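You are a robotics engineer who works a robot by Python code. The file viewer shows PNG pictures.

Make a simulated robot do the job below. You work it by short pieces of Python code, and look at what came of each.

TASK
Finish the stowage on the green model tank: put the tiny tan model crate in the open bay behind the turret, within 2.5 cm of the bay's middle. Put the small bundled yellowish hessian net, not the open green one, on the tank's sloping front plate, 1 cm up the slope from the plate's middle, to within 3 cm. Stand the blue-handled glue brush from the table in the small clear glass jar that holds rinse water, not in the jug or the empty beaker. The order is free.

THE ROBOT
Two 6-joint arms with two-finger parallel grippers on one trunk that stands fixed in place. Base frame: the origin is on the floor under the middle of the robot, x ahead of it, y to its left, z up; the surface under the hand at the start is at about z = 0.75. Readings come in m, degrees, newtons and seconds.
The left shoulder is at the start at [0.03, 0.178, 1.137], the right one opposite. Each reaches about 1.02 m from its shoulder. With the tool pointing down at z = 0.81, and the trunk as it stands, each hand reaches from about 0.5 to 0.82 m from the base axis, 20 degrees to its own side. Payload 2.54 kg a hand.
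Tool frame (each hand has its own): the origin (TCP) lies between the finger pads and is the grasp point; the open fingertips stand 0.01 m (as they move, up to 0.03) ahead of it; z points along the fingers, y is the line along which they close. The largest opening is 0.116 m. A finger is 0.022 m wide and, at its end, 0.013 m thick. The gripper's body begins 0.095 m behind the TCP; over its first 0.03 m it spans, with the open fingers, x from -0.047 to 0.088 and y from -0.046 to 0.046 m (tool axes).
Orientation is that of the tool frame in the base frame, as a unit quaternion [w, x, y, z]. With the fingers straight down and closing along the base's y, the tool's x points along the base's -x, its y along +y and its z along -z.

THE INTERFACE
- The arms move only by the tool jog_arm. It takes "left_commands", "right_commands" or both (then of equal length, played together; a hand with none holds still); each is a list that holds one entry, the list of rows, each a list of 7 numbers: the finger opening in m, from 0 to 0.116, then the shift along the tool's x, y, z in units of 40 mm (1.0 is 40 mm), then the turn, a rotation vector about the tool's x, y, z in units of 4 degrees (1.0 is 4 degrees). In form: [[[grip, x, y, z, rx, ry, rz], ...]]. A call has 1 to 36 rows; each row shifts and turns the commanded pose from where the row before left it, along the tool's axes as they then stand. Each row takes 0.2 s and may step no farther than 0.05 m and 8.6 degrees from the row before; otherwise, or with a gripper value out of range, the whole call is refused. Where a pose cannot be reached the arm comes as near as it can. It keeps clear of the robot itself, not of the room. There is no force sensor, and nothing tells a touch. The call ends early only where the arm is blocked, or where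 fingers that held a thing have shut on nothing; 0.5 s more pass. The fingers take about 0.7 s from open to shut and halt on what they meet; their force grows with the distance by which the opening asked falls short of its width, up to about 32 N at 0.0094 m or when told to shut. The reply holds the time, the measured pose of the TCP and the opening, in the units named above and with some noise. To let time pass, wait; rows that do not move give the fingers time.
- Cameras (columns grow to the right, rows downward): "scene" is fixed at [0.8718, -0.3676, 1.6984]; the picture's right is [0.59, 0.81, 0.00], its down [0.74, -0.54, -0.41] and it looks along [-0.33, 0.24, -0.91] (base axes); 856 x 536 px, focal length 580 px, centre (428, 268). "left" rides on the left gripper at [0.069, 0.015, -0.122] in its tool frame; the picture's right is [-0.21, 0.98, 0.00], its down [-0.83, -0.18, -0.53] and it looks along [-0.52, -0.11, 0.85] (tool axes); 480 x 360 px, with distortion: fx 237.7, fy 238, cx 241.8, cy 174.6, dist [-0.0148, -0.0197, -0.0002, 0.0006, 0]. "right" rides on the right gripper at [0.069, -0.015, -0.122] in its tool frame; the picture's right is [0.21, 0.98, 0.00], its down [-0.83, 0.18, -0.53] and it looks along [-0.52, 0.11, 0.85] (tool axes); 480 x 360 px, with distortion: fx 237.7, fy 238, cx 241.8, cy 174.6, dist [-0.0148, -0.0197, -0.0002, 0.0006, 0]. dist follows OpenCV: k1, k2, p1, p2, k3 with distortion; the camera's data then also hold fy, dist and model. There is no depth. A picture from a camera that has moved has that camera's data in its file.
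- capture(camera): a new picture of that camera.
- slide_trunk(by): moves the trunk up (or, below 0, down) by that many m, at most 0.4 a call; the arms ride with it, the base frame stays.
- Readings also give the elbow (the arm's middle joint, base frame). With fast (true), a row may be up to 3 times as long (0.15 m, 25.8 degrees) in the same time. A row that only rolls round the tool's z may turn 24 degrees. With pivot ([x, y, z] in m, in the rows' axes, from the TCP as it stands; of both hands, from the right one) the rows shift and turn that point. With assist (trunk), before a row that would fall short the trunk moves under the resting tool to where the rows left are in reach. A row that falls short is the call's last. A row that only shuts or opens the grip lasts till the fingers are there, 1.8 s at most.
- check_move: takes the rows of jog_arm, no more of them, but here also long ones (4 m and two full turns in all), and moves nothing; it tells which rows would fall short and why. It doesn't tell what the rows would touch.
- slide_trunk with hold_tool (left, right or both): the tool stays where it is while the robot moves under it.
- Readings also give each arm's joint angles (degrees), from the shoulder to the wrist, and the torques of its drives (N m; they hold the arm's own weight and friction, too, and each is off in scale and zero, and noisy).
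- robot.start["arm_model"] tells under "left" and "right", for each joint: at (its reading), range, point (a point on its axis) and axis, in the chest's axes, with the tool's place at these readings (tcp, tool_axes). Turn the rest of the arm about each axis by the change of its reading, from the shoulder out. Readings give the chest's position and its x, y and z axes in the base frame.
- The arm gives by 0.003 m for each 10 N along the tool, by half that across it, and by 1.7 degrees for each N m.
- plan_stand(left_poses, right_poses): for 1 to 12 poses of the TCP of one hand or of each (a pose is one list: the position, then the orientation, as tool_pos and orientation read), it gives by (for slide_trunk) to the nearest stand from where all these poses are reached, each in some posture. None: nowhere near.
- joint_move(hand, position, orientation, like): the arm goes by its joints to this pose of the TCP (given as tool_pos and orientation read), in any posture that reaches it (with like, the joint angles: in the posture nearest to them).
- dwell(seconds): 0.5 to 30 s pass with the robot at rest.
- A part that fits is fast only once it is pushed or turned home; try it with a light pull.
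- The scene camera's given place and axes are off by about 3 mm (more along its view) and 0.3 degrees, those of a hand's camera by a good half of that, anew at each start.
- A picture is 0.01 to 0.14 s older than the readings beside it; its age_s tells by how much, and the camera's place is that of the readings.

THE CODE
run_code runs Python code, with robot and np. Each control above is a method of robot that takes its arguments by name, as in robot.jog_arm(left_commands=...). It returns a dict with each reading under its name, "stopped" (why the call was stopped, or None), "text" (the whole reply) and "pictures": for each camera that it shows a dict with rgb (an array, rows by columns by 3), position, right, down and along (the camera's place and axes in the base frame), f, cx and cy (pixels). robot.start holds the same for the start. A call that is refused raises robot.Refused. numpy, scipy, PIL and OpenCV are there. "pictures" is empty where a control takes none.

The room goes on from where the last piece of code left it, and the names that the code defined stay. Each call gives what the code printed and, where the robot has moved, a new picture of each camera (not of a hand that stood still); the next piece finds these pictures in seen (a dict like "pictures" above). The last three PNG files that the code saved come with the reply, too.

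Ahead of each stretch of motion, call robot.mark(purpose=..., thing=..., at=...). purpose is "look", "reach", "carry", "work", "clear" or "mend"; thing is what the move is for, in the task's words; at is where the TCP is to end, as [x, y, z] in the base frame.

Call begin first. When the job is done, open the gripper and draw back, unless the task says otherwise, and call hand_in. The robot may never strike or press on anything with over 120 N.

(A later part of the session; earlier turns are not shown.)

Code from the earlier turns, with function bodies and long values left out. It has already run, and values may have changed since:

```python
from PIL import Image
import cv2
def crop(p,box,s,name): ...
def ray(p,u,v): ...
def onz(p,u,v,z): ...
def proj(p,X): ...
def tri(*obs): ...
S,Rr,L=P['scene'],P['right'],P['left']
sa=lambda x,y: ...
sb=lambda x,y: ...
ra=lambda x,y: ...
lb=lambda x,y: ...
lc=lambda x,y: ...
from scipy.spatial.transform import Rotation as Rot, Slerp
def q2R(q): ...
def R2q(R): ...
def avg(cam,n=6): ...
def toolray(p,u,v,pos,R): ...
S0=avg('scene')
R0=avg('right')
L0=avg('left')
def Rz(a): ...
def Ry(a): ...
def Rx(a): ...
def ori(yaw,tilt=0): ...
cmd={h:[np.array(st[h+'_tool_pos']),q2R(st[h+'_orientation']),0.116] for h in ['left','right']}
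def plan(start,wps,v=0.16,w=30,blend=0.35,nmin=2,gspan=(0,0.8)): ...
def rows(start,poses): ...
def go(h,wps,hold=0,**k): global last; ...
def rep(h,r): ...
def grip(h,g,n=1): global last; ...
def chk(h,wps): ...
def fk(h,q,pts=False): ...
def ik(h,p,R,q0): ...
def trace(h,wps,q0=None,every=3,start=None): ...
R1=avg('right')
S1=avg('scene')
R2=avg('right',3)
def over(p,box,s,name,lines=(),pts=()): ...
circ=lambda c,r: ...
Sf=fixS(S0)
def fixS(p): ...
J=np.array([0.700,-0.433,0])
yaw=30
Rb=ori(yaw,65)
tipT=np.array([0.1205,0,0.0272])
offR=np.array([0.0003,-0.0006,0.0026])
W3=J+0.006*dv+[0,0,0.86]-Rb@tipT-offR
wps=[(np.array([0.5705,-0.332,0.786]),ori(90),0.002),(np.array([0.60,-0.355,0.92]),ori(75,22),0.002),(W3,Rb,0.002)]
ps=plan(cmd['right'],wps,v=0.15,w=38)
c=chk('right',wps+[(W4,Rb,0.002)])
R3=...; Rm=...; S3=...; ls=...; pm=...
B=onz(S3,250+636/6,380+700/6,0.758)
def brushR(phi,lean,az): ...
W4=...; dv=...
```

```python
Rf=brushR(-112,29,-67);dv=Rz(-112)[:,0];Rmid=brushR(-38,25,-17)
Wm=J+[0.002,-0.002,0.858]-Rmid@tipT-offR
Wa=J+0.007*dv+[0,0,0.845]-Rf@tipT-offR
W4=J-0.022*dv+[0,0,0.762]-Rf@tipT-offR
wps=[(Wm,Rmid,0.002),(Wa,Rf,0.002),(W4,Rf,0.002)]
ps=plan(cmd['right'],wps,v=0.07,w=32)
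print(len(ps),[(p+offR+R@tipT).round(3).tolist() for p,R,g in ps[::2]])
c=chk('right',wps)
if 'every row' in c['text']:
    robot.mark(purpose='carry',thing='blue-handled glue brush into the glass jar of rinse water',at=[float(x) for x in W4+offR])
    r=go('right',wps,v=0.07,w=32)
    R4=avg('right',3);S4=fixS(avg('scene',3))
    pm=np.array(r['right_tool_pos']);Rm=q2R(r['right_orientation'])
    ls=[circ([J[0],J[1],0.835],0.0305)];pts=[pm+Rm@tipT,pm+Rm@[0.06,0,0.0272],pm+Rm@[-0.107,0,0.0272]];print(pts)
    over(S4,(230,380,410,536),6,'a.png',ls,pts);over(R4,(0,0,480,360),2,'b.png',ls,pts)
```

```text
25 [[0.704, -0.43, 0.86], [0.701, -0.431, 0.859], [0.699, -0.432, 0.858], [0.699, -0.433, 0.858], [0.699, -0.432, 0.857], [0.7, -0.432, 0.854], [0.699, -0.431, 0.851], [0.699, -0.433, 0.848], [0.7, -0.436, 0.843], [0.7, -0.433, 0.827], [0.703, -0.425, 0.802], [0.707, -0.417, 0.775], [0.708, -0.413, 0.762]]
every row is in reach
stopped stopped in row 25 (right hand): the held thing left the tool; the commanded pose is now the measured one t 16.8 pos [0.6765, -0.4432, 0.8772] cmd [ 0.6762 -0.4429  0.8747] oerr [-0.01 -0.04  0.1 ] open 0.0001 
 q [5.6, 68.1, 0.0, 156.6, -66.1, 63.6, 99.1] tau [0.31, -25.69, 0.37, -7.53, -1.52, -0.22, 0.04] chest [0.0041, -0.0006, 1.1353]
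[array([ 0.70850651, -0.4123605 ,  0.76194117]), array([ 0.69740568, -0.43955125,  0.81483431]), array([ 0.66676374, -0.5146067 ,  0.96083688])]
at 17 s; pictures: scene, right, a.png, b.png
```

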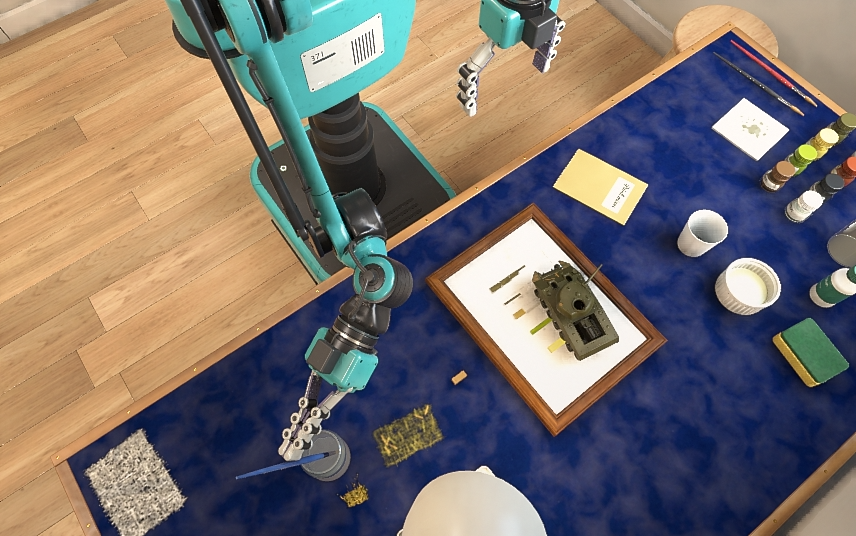

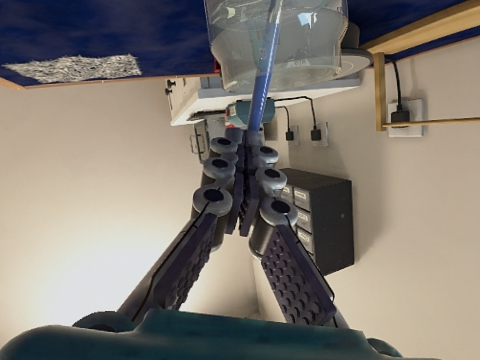

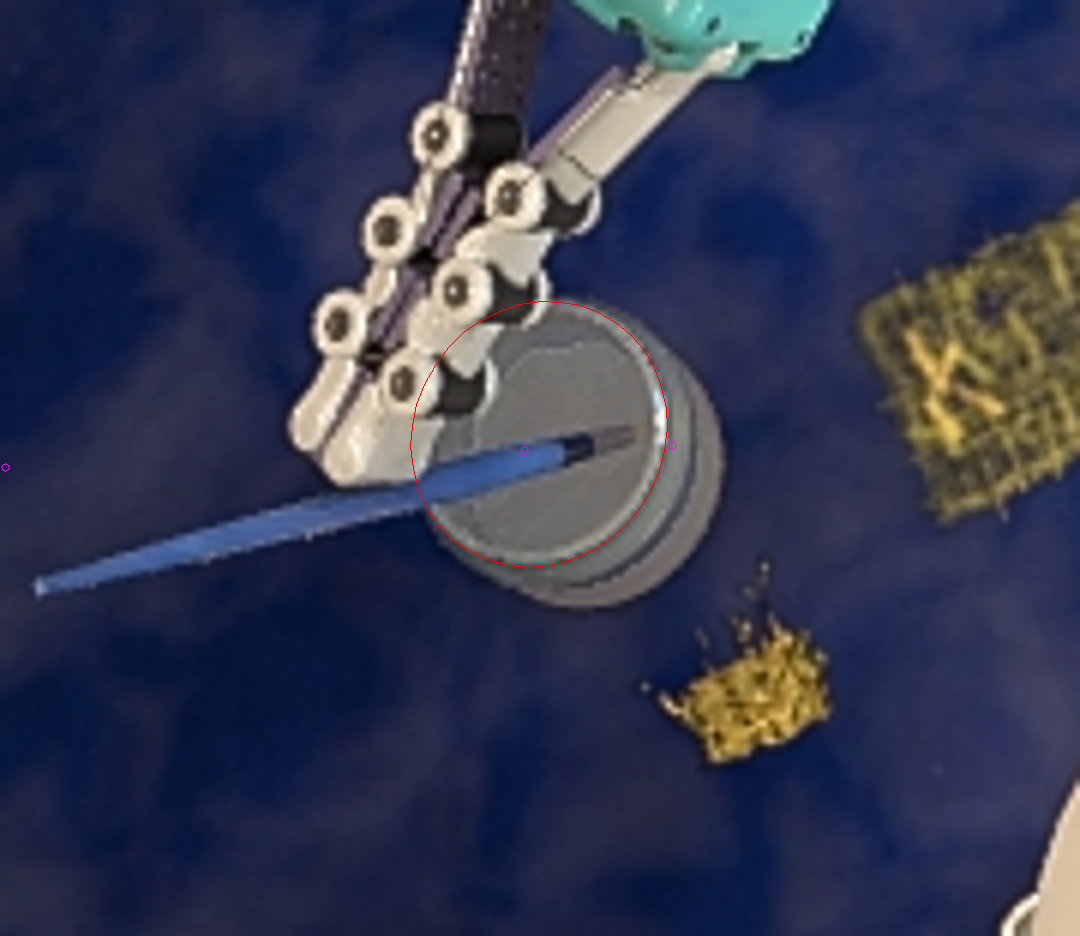

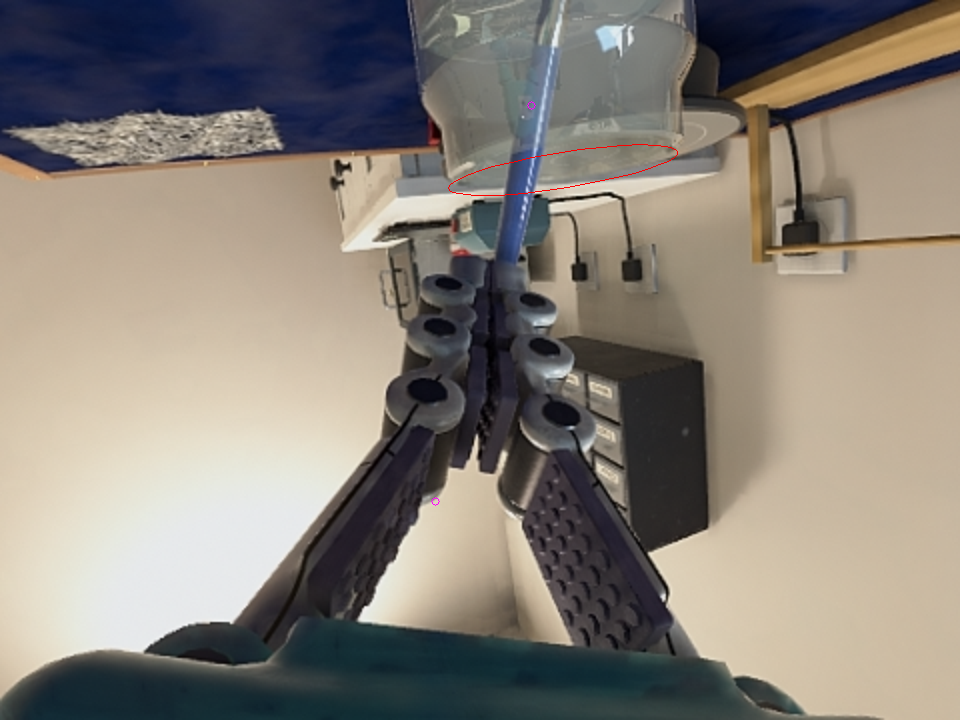

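```python
cmd['right']=[np.array(r['right_tool_pos']),Rf,0.002]
c4=lambda x,y:(S3,326+x/18,468+y/18)
cs=[onz(*c4(*p),0.757) for p in [(320,500),(415,695),(760,560),(680,320)]];print(np.round(cs,4))
d=(cs[2]+cs[3]-cs[0]-cs[1])/2;print('long',np.degrees(np.arctan2(d[1],d[0])),np.linalg.norm(d))
bend=onz(S4,230+40/6,380+585/6,0.955);print('brush end',bend)
btip=np.array([0.704,-0.408,0.762])
def handpts(g):
    P=[]
    for s in (-1,1):
        for z,yo,xw in [(0.03,g/2+0.013,0.011),(0.015,g/2+0.015,0.012),(0.003,g/2+0.022,0.015),(-0.02,g/2+0.022,0.015),(-0.04,g/2+0.023,0.016),(-0.068,(g/2+0.02+0.042)/2,0.014),(-0.095,0.046,0.024),(-0.15,0.046,0.024)]:
            for x in (-xw,xw):
                P+= [(x,s*yo,z),(x,s*(yo-0.013),z)]
    P+=[(x,y,z) for x in (0.055,0.092) for y in (-0.032,0.032) for z in (-0.115,-0.15)]+[(-0.047,y,-0.11) for y in (-0.02,0.02)]
    return np.array(P)
def clear(ps):
    m=[9,9,9]
    for p,R,g in ps:
        X=p+handpts(g)@R.T
        t=np.clip((X-btip)@(bend-btip)/np.sum((bend-btip)**2),0,1);m[0]=min(m[0],np.linalg.norm(X-btip-t[:,None]*(bend-btip),axis=1).min()-0.004)
        rr=np.linalg.norm(X[:,:2]-J[:2],axis=1)-np.where(X[:,2]>0.822,0.031,0.034);m[1]=min(m[1],np.hypot(np.maximum(rr,0),np.maximum(X[:,2]-0.836,0)).min())
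        w=p-0.245*R[:,2];m[2]=min(m[2],np.linalg.norm(w[:2]-[0.91,-0.337])-0.075-0.06)
    return np.round(m,4)
tp=lambda tip,R:np.array(tip)-0.03*R[:,2]
for t in [6,8,10,12]:
    Rg=ori(-10,t);print(t,clear([(tp([0.772,-0.429,0.754],Rg),Rg,0.055)]))
    Rh=Slerp([0,1],Rot.from_matrix([Rf,Rg]))(0.2).as_matrix()
    wps=[(tp([0.685,-0.42,0.89],Rh),Rh,0.002),(tp([0.768,-0.415,0.865],Rg),Rg,0.052),(tp([0.772,-0.429,0.80],Rg),Rg,0.052),(tp([0.772,-0.429,0.754],Rg),Rg,0.052)]
    chk('right',wps);print(clear(plan(cmd['right'],wps)[2:]))
```

```text
[[ 0.7603 -0.4434  0.757 ]
 [ 0.7778 -0.4452  0.757 ]
 [ 0.7861 -0.4161  0.757 ]
 [ 0.7663 -0.411   0.757 ]]
long 76.88057251118373 0.03159759128952477
brush end [ 0.68963564 -0.52096683  0.955     ]
6 [0.0271 0.0175 0.0527]
right hand would fall short: row 4 (row 4: joint 2 at its end (1 is at the shoulder); short by 0.019 m and 0.0 degrees; the last pose is in reach with the trunk moved by -0.05 m; with assist the robot looks for a place from which the rows are in reach)
[0.0211 0.0169 0.0509]
8 [0.0242 0.0153 0.0603]
every row is in reach
[0.0209 0.0147 0.0589]
10 [0.02   0.0133 0.0681]
every row is in reach
[0.02   0.0126 0.0669]
12 [0.0159 0.0112 0.0759]
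every row is in reach
[0.0159 0.0105 0.075 ]
at 17 s; pictures: scene
```

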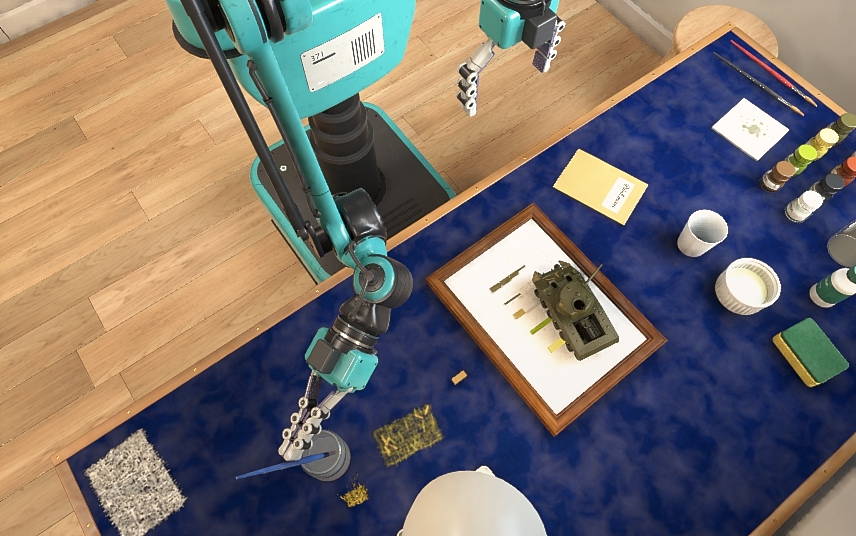

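```python
Rg=ori(-13,10);Rh=Slerp([0,1],Rot.from_matrix([Rf,Rg]))(0.2).as_matrix()
w=tp([0.685,-0.415,0.893],Rh)
robot.mark(purpose='clear',thing='blue-handled glue brush',at=[float(x) for x in w])
r=go('right',[(w,Rh,0.002)],v=0.08,w=35)
S5=fixS(avg('scene',3));crop(S5,(220,380,410,536),6,'a.png')
```

```text
stopped None t 18.4 pos [0.6729, -0.3943, 0.9089] cmd [ 0.6713 -0.3935  0.9088] oerr [-0.   -0.27  0.25] open 0.0001 
 q [4.2, 55.9, 0.0, 155.4, -52.8, 59.3, 81.2] tau [0.09, -24.17, -0.2, -7.6, -1.22, -0.5, 0.01] chest [0.004, -0.0006, 1.1353]
at 18 s; pictures: scene, right, a.png
```

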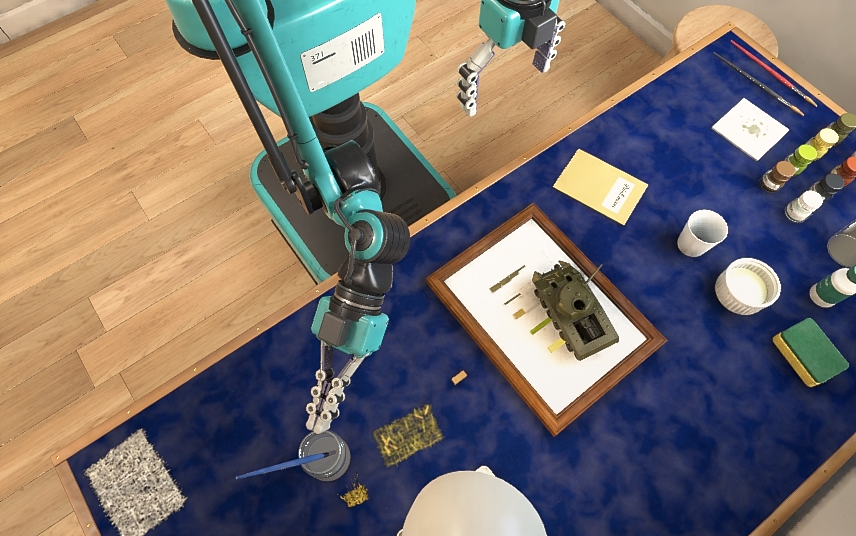

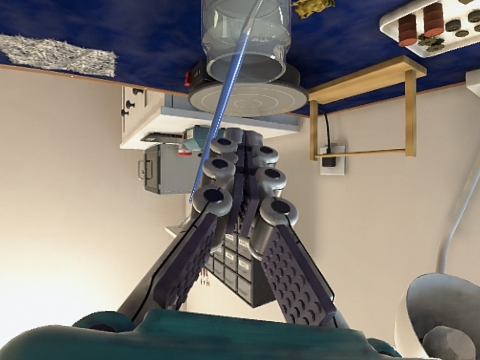

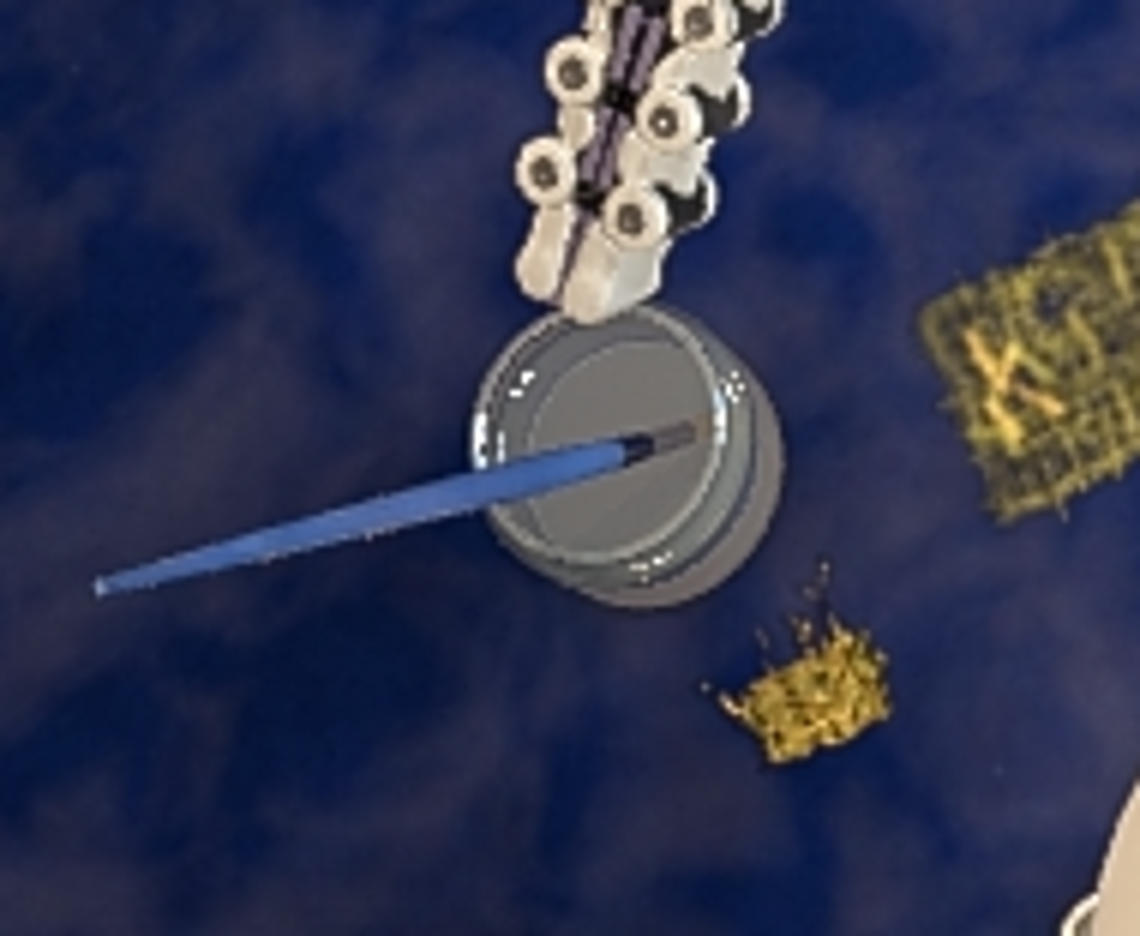

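```python
R5=avg('right',3)
offR=np.array([0.0012,-0.0006,0])
wps=[(tp([0.770,-0.415,0.868],Rg)-offR,Rg,0.052),(tp([0.7725,-0.429,0.795],Rg)-offR,Rg,0.052)]
print(clear(plan(cmd['right'],wps)))
robot.mark(purpose='reach',thing='small bundled yellowish hessian net',at=[float(x) for x in tp([0.7725,-0.429,0.754],Rg)])
r=go('right',wps,v=0.1,w=40)
R6=avg('right',4);crop(R6,(120,30,380,230),5,'a.png');crop(R5,(270,0,360,50),12,'b.png')
```

```text
[0.0248 0.0171 0.065 ]
stopped None t 21.9 pos [0.7669, -0.4282, 0.8233] cmd [ 0.7662 -0.4272  0.8245] oerr [ 0.15 -0.07  0.25] open 0.0515 
 q [19.0, 76.0, 0.0, 118.2, 0.9, 79.7, -5.9] tau [0.71, -30.38, -0.26, -12.0, 0.07, -0.24, -0.02] chest [0.004, -0.0014, 1.1358]
at 22 s; pictures: scene, right, a.png, b.png
```

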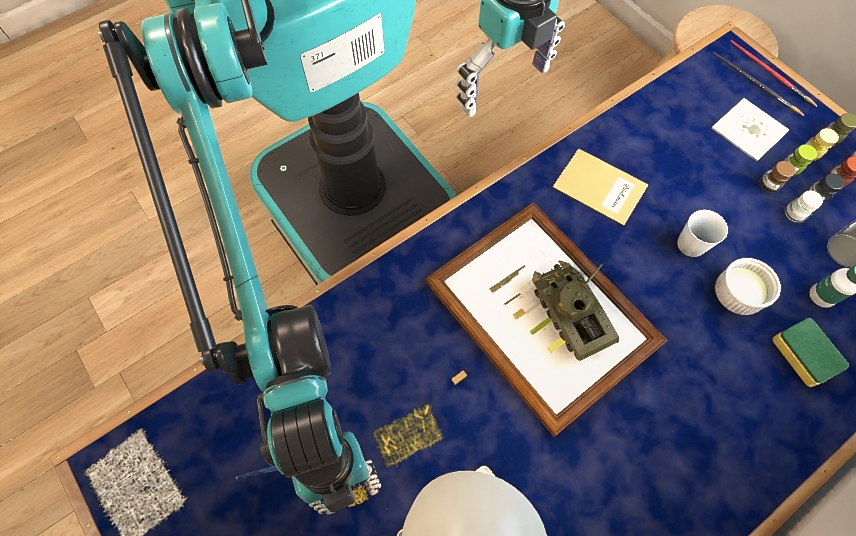

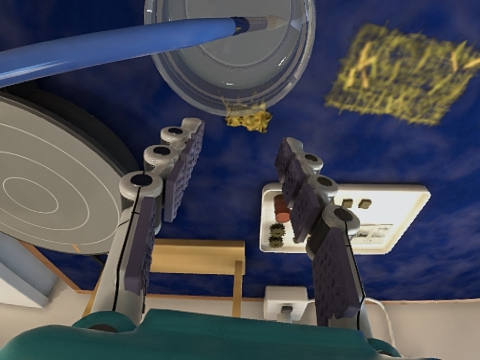

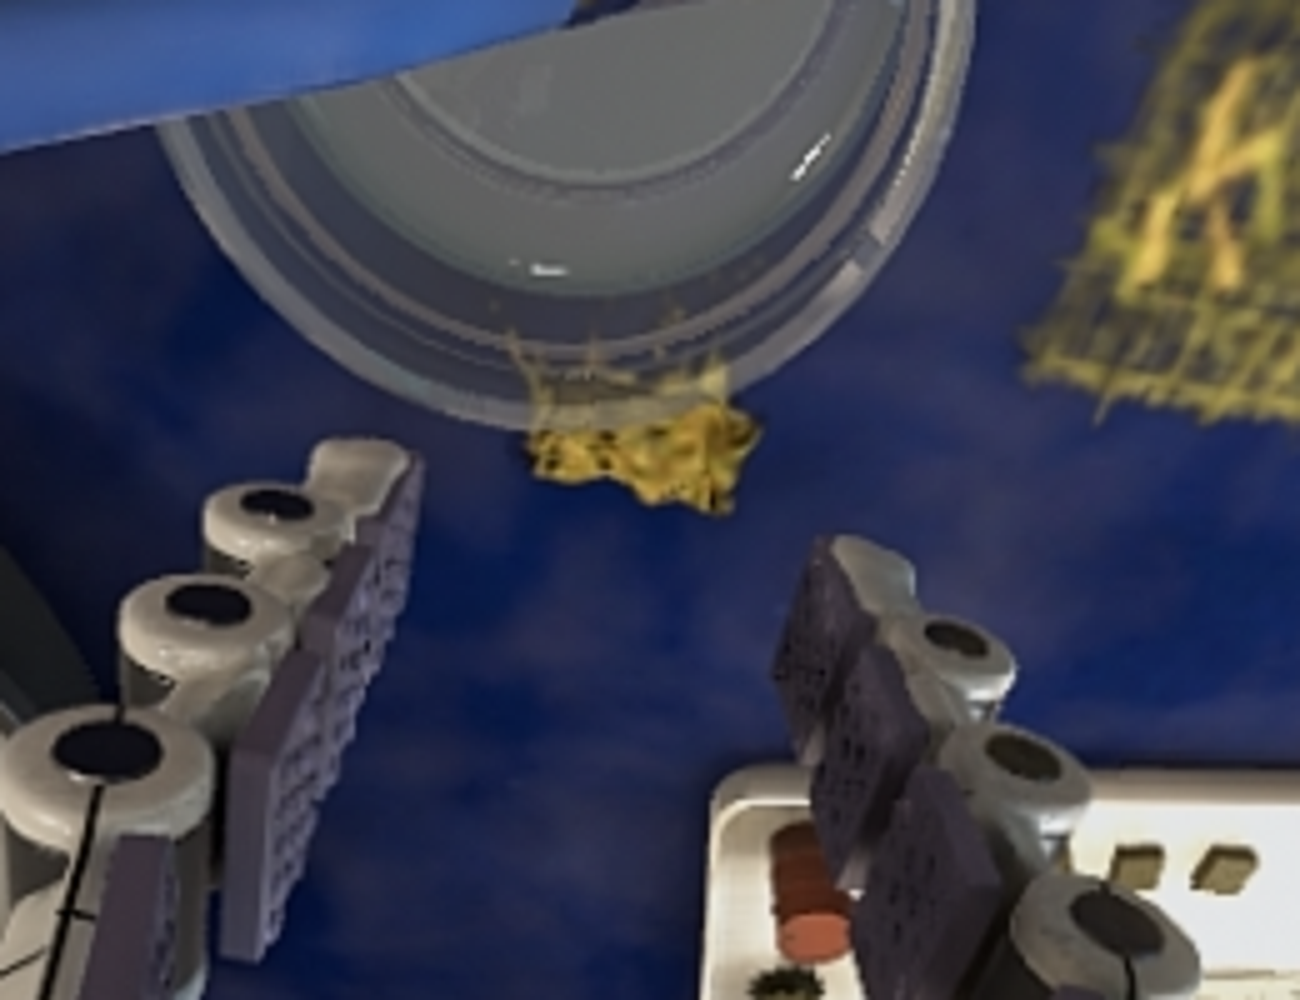

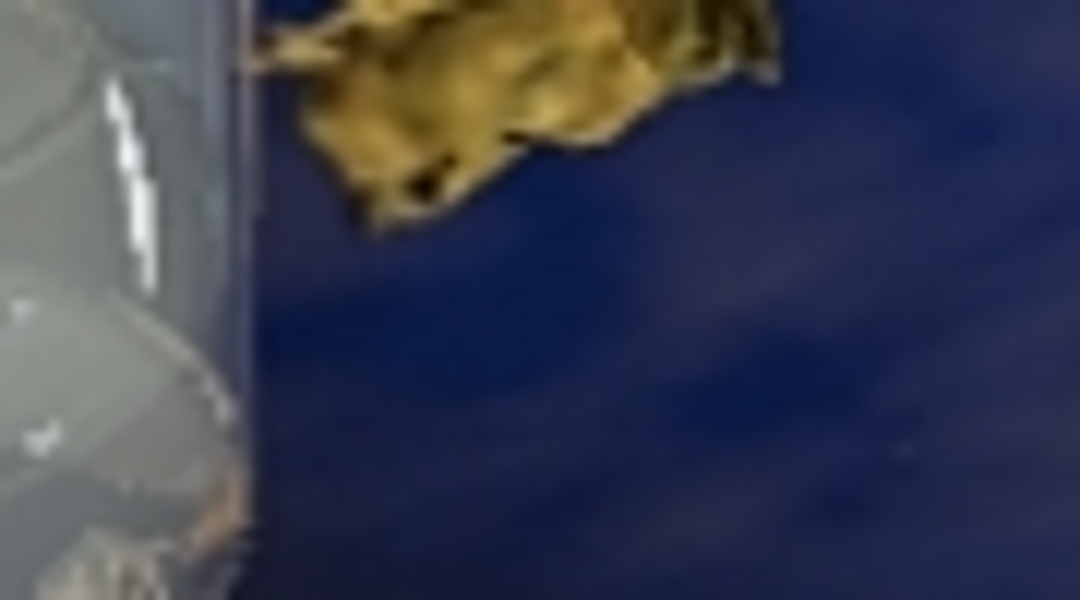

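```python
r1=lambda x,y:(R1,50+x/18,185+y/18)
cs=np.array([onz(*r1(*p),0.7595) for p in [(232,335),(420,365),(492,684),(303,660)]]);print(cs.round(4),cs.mean(0))
d=(cs[2]+cs[3]-cs[0]-cs[1])/2;print('long',np.degrees(np.arctan2(d[1],d[0])),np.linalg.norm(d),np.linalg.norm(cs[0]-cs[1]))
print('foot',onz(*r1(315,250),0.75),onz(*r1(500,275),0.75))
Sf=fixS(S0);sa=lambda x,y:(Sf,480+x/6,220+y/6)
r3=lambda x,y:(R3,380+x/9,30+y/9)
print('bay rear R',tri(sa(626,747),lb(522,882),r3(348,533)))
print('bay rear L',tri(sa(755,686),lb(673,878),r3(372,585)))
print('bay front R',tri(sa(558,615),r3(570,545)))
print('bay front L',tri(sa(682,557),r3(584,610)))
crop(Sf,(560,300,620,355),18,'a.png');crop(R3,(405,75,465,110),18,'b.png');crop(Sf,(522,252,592,305),16,'c.png')
```

```text
[[ 0.7262 -0.2028  0.7595]
 [ 0.716  -0.203   0.7595]
 [ 0.7157 -0.1788  0.7595]
 [ 0.7266 -0.1781  0.7595]] [ 0.72113247 -0.19067261  0.7595    ]
long 89.9329278928728 0.02447911454471405 0.010175376408927852
foot [ 0.72763125 -0.20094914  0.75      ] [ 0.71721735 -0.20149241  0.75      ]
bay rear R (array([ 0.8033, -0.0071,  0.8056]), [0.0001, 0.0008, 0.0007])
bay rear L (array([0.8109, 0.0314, 0.8049]), [0.0011, 0.0011, 0.0011])
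bay front R (array([0.7658, 0.0023, 0.8065]), [0.001, 0.001])
bay front L (array([0.7728, 0.0406, 0.8075]), [0.0002, 0.0002])
at 22 s; pictures: a.png, b.png, c.png
```

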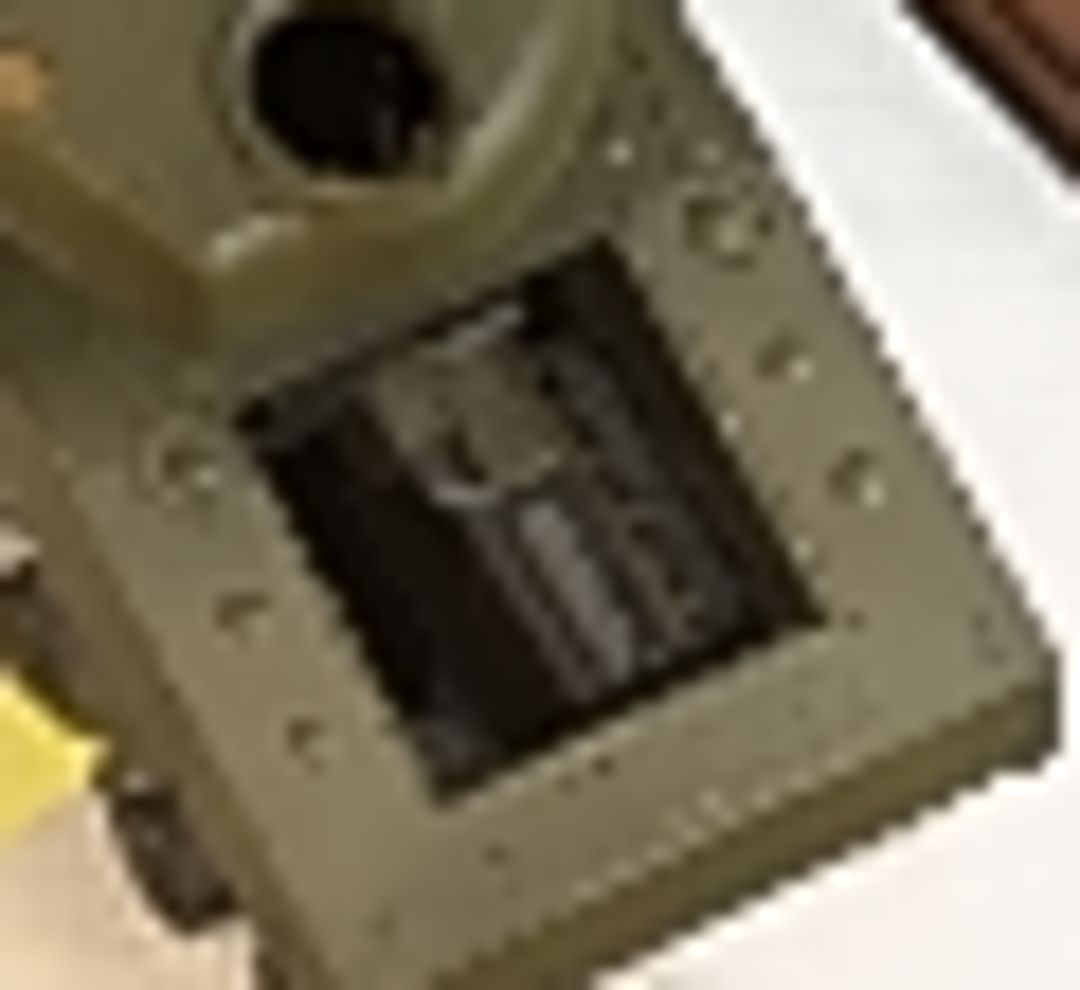

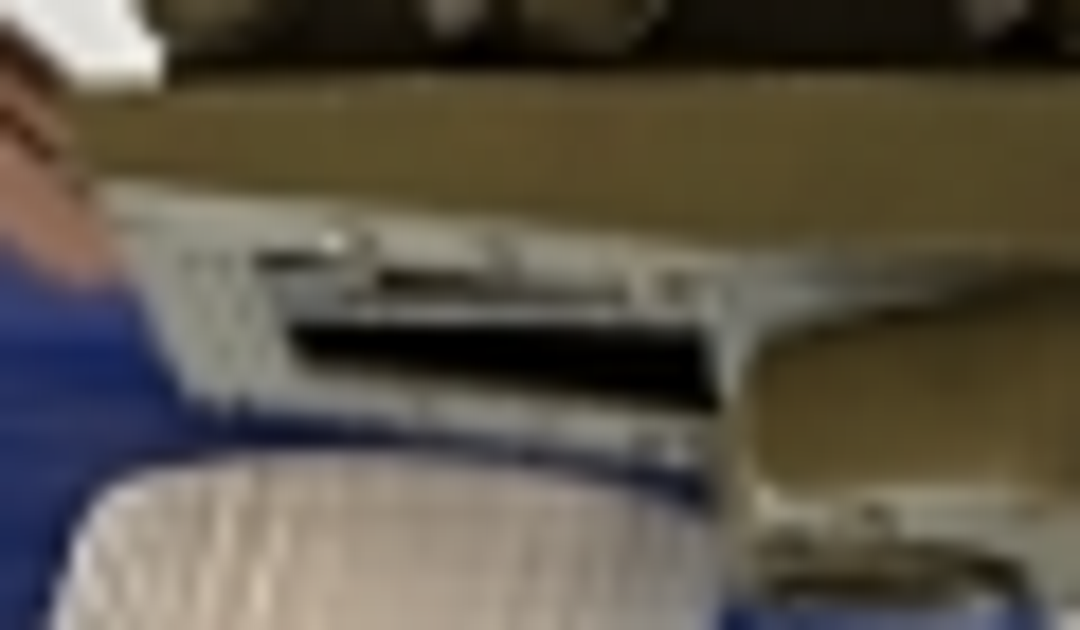

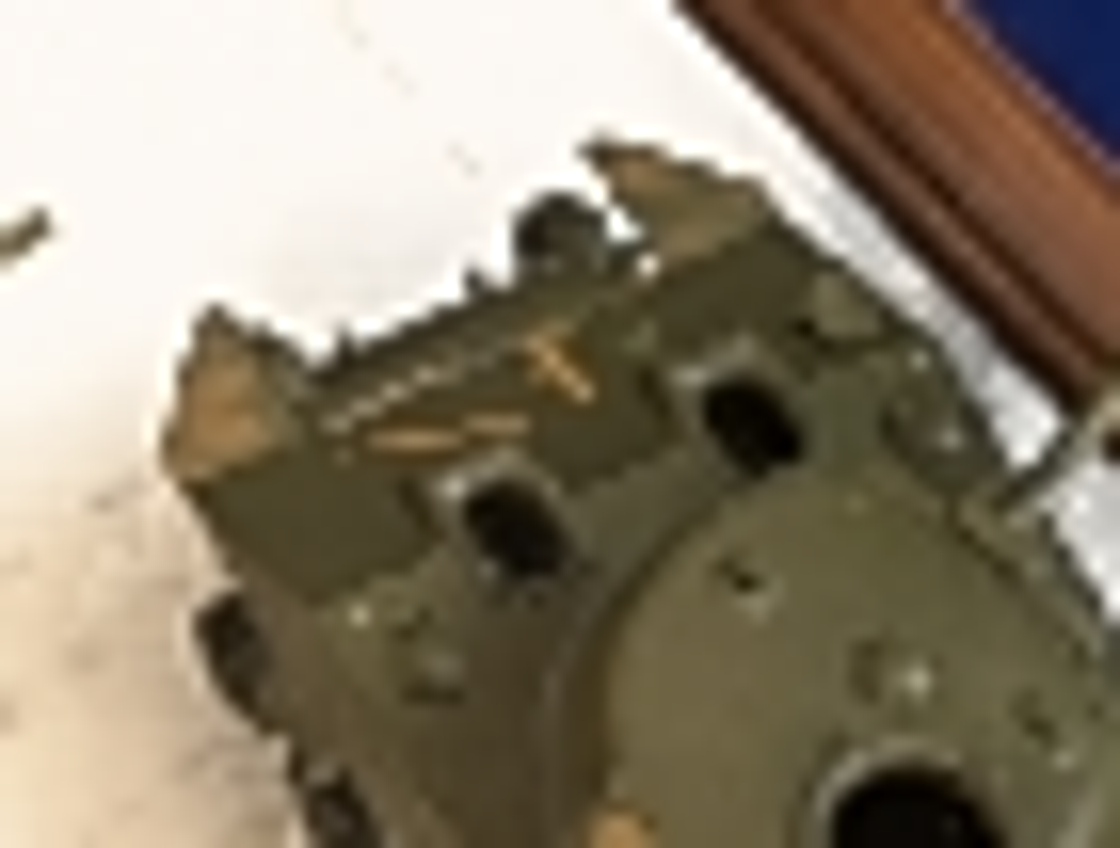

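```python
Rc=ori(0,10.5);Rp=ori(-12,6)
c=chk('left',[(tp([0.7205,-0.191,0.79],Rc),Rc,0.04),(tp([0.7205,-0.191,0.752],Rc),Rc,0.04),(tp([0.73,-0.17,0.85],Rc),Rc,0.02),(tp([0.79,0.017,0.85],Rp),Rp,0.02),(tp([0.79,0.017,0.805],Rp),Rp,0.02)])
if 'every row' in c['text']:
    robot.mark(purpose='reach',thing='tiny tan model crate',at=[float(x) for x in tp([0.7205,-0.191,0.7535],Rc)])
    r=go('left',[(tp([0.71,-0.18,0.85],Rc),Rc,0.04),(tp([0.7205,-0.191,0.787],Rc),Rc,0.04)],v=0.18)
    L1=avg('left',5);S6=fixS(avg('scene',3));crop(L1,(160,70,320,200),7,'a.png')
```

```text
every row is in reach
stopped None t 26.1 pos [0.7141, -0.1885, 0.8199] cmd [ 0.715  -0.191   0.8165] oerr [-0.24  0.06 -0.09] open 0.0393 
 q [-29.9, 76.9, 0.0, 117.8, -5.6, 80.9, 30.5] tau [0.12, -30.66, -0.85, -8.41, -0.1, -0.32, -0.11] chest [0.005, -0.0034, 1.1359]
at 26 s; pictures: scene, left, a.png
```

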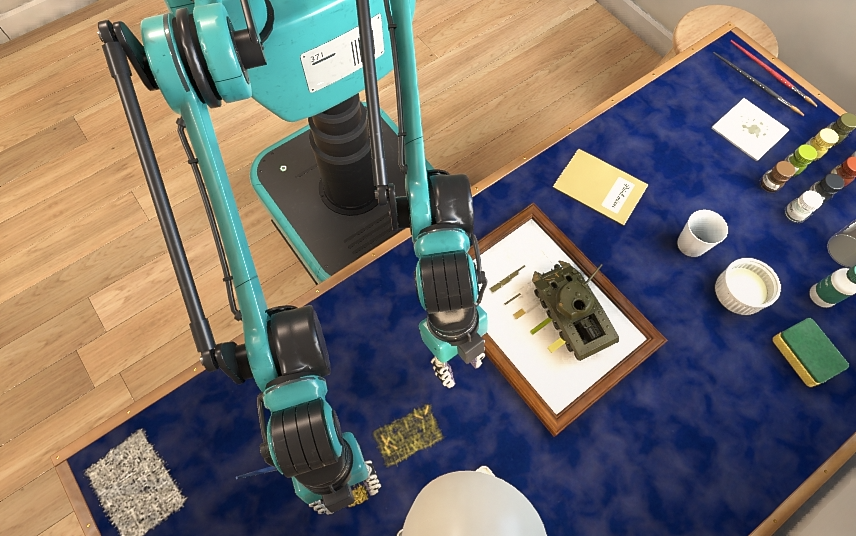

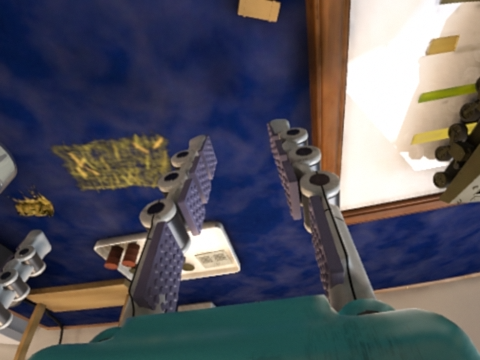

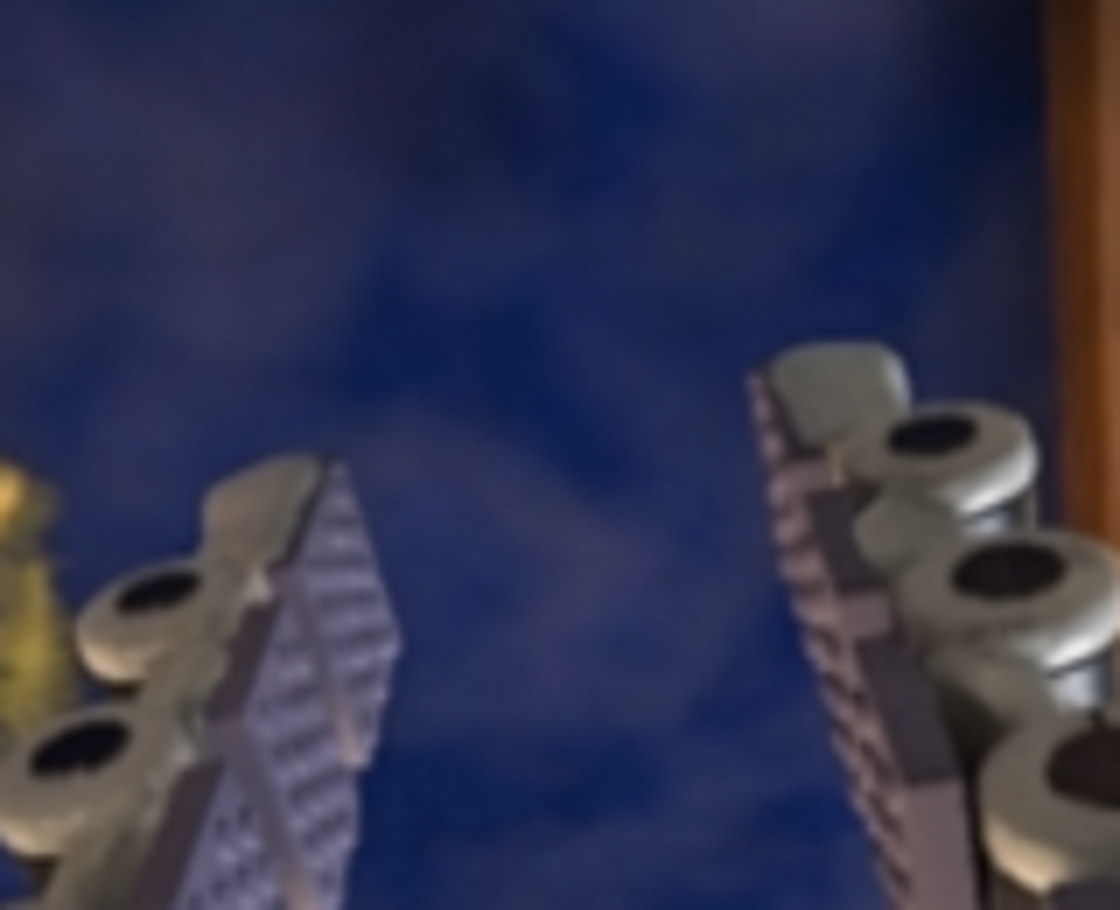

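```python
crop(L1,(225,0,295,40),15,'a.png');crop(S6,(390,290,500,400),9,'b.png')
print(onz(L1,259,8,0.758),L1['position'])
print('bundle',onz(L1,34,207,0.757), 'green net',onz(L1,115,163,0.752),onz(Sf,408,436,0.752))
crop(L1,(330,0,480,240),5,'c.png')
```

```text
[ 0.6488775  -0.16077027  0.758     ] [ 0.6242 -0.1739  0.9287]
bundle [ 0.77043567 -0.42810999  0.757     ] green net [ 0.74013428 -0.31255777  0.752     ] [ 0.745368   -0.31341632  0.752     ]
at 26 s; pictures: a.png, b.png, c.png
```

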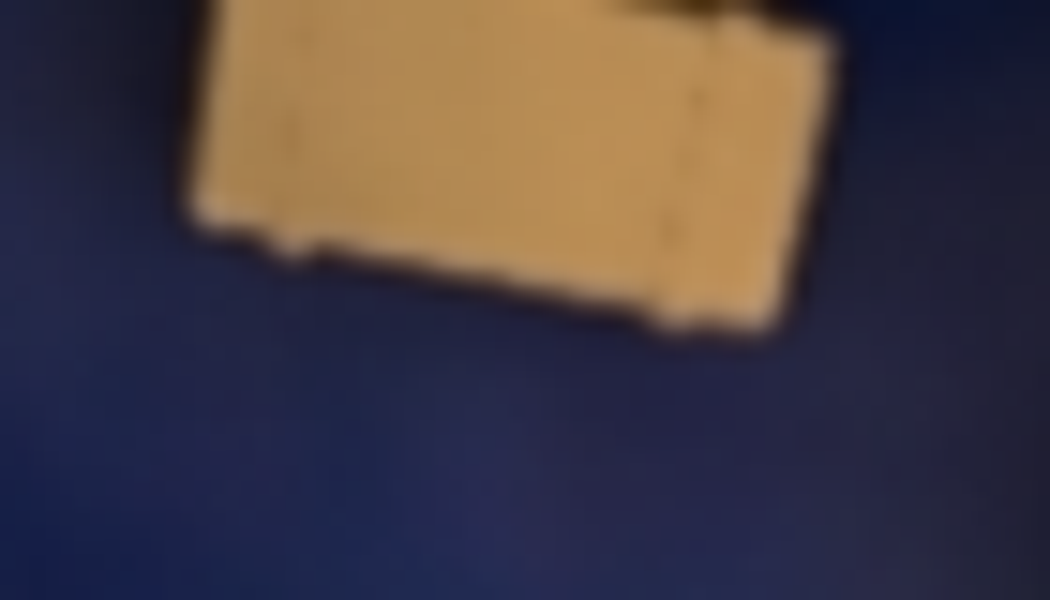

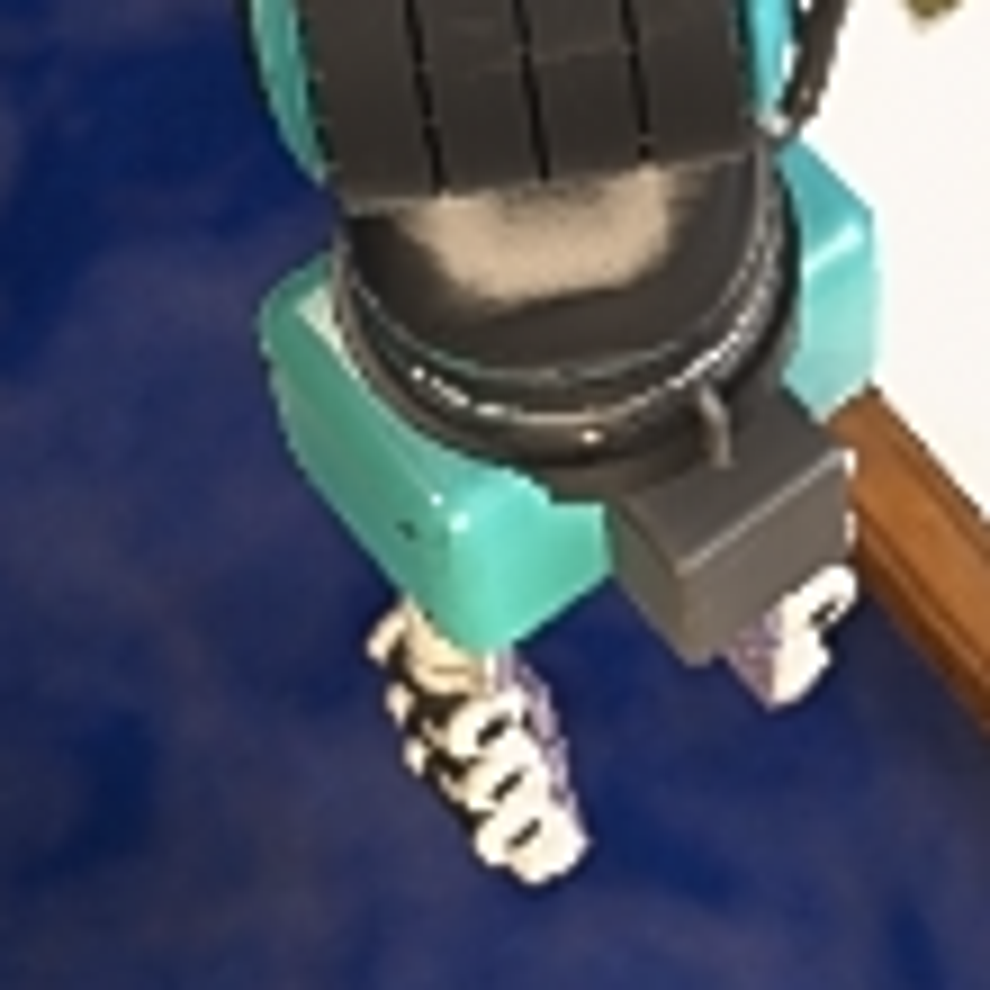

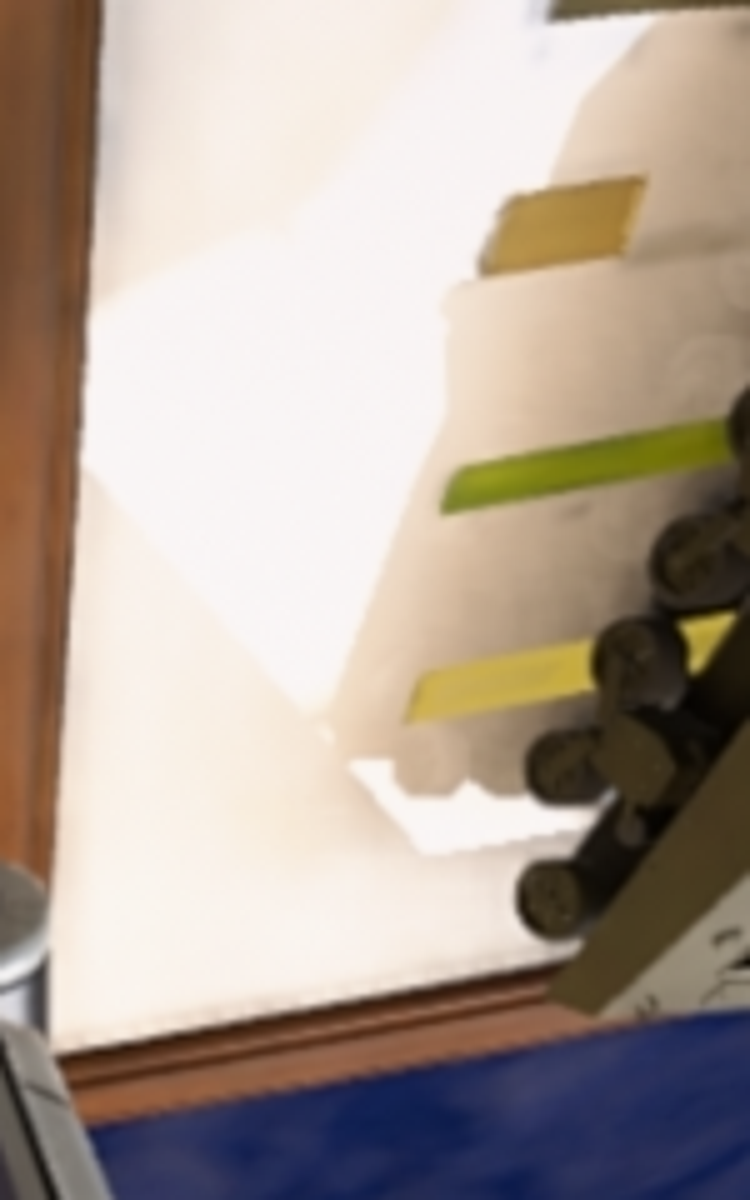

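```python
l1=lambda x,y:(L1,225+x/15,y/15)
cs=np.array([onz(*l1(*p),0.758) for p in [(188,222),(775,338),(840,38)]]);print(cs.round(4))
C=(cs[0]+cs[2])/2;d=cs[1]-cs[0];e=cs[1]-cs[2];print(C,np.degrees(np.arctan2(d[1],d[0])),np.linalg.norm(d),np.degrees(np.arctan2(e[1],e[0])),np.linalg.norm(e))
crop(L1,(230,0,370,130),8,'a.png')
for z in [0.75,0.765]:
    print(z,onz(L1,306.5,8,z),onz(L1,310,80,z),onz(L1,320,8,z))
pm=np.array(r['left_tool_pos']);Rm=q2R(r['left_orientation'])
pm2=L1['position']-Rm@[0.069,0.015,-0.122];print(pm,pm2)
for (u,v,x) in [(340,455,0.011),(748,372,0.011),(402,645,-0.011)]:
    a,d=toolray(L1,160+u/7,70+v/7,pm2,Rm);print(a+d*(x-a[0])/d[0])
crop(R2,(0,240,240,340),5,'b.png')
```

```text
[[ 0.6496 -0.1741  0.758 ]
 [ 0.6588 -0.1512  0.758 ]
 [ 0.6489 -0.1475  0.758 ]]
[ 0.64922004 -0.16079371  0.758     ] 68.13862627587226 0.024681220348123954 -20.771426629458272 0.010579413613740143
0.75 [ 0.65624602 -0.13057205  0.75      ] [ 0.70354005 -0.12946682  0.75      ] [ 0.65797977 -0.12203583  0.75      ]
0.765 [ 0.65355609 -0.13420898  0.765     ] [ 0.69688028 -0.13319652  0.765     ] [ 0.65514431 -0.12638929  0.765     ]
[ 0.7141 -0.1885  0.8199] [ 0.71420078 -0.18827945  0.82116818]
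[ 0.011      -0.02062572  0.0306792 ]
[0.011      0.01986157 0.03016969]
[-0.011      -0.02038867  0.0308349 ]
at 26 s; pictures: a.png, b.png
```

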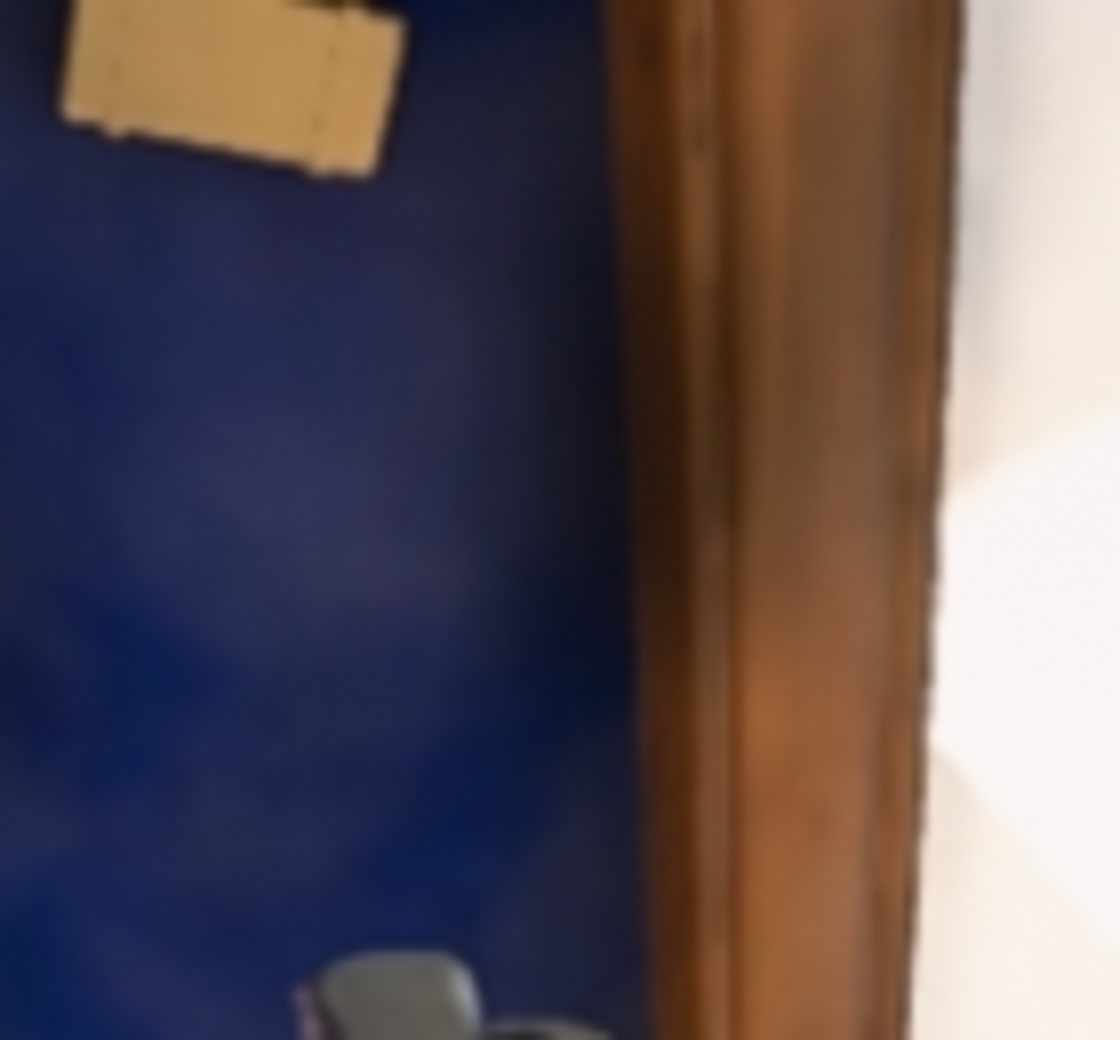

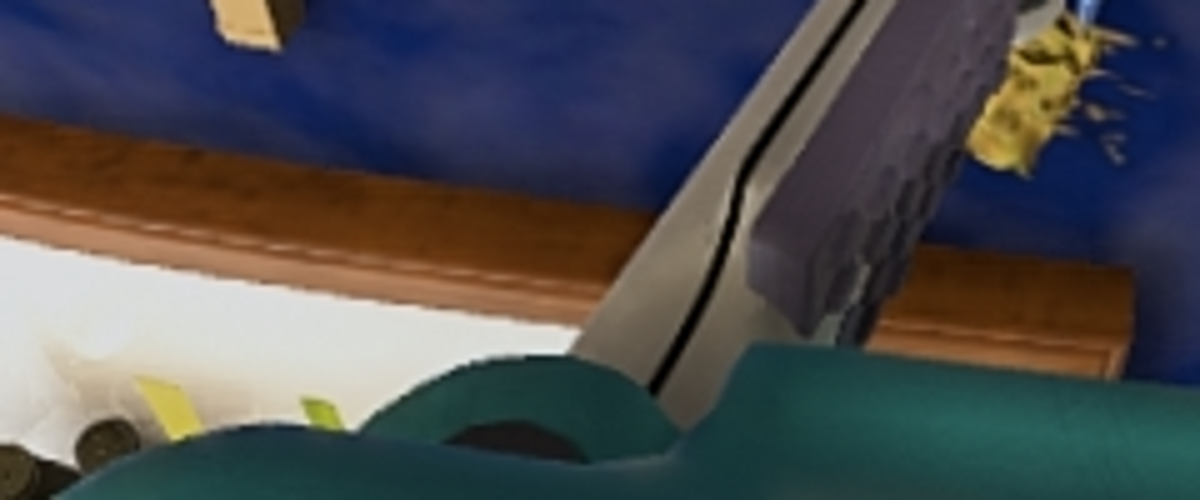

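```python
offL=np.array([-0.0008,0.0026,0.004]);Rc=ori(68.5,0)
robot.mark(purpose='reach',thing='tiny tan model crate',at=[0.6492,-0.1608,0.7825])
r=go('left',[(tp([0.6492,-0.1608,0.78],Rc)-offL,Rc,0.026)],v=0.1,w=40)
L2=avg('left',5);crop(L2,(170,60,330,190),7,'a.png')
```

```text
stopped None t 28.8 pos [0.648, -0.1618, 0.8069] cmd [ 0.65   -0.1634  0.806 ] oerr [-0.22 -0.29  0.1 ] open 0.0255 
 q [-28.9, 72.0, 0.0, 125.5, -0.2, 89.9, 97.3] tau [0.08, -28.85, -0.6, -7.81, 0.11, 0.12, -0.04] chest [0.005, -0.0034, 1.1359]
at 29 s; pictures: scene, left, a.png
```

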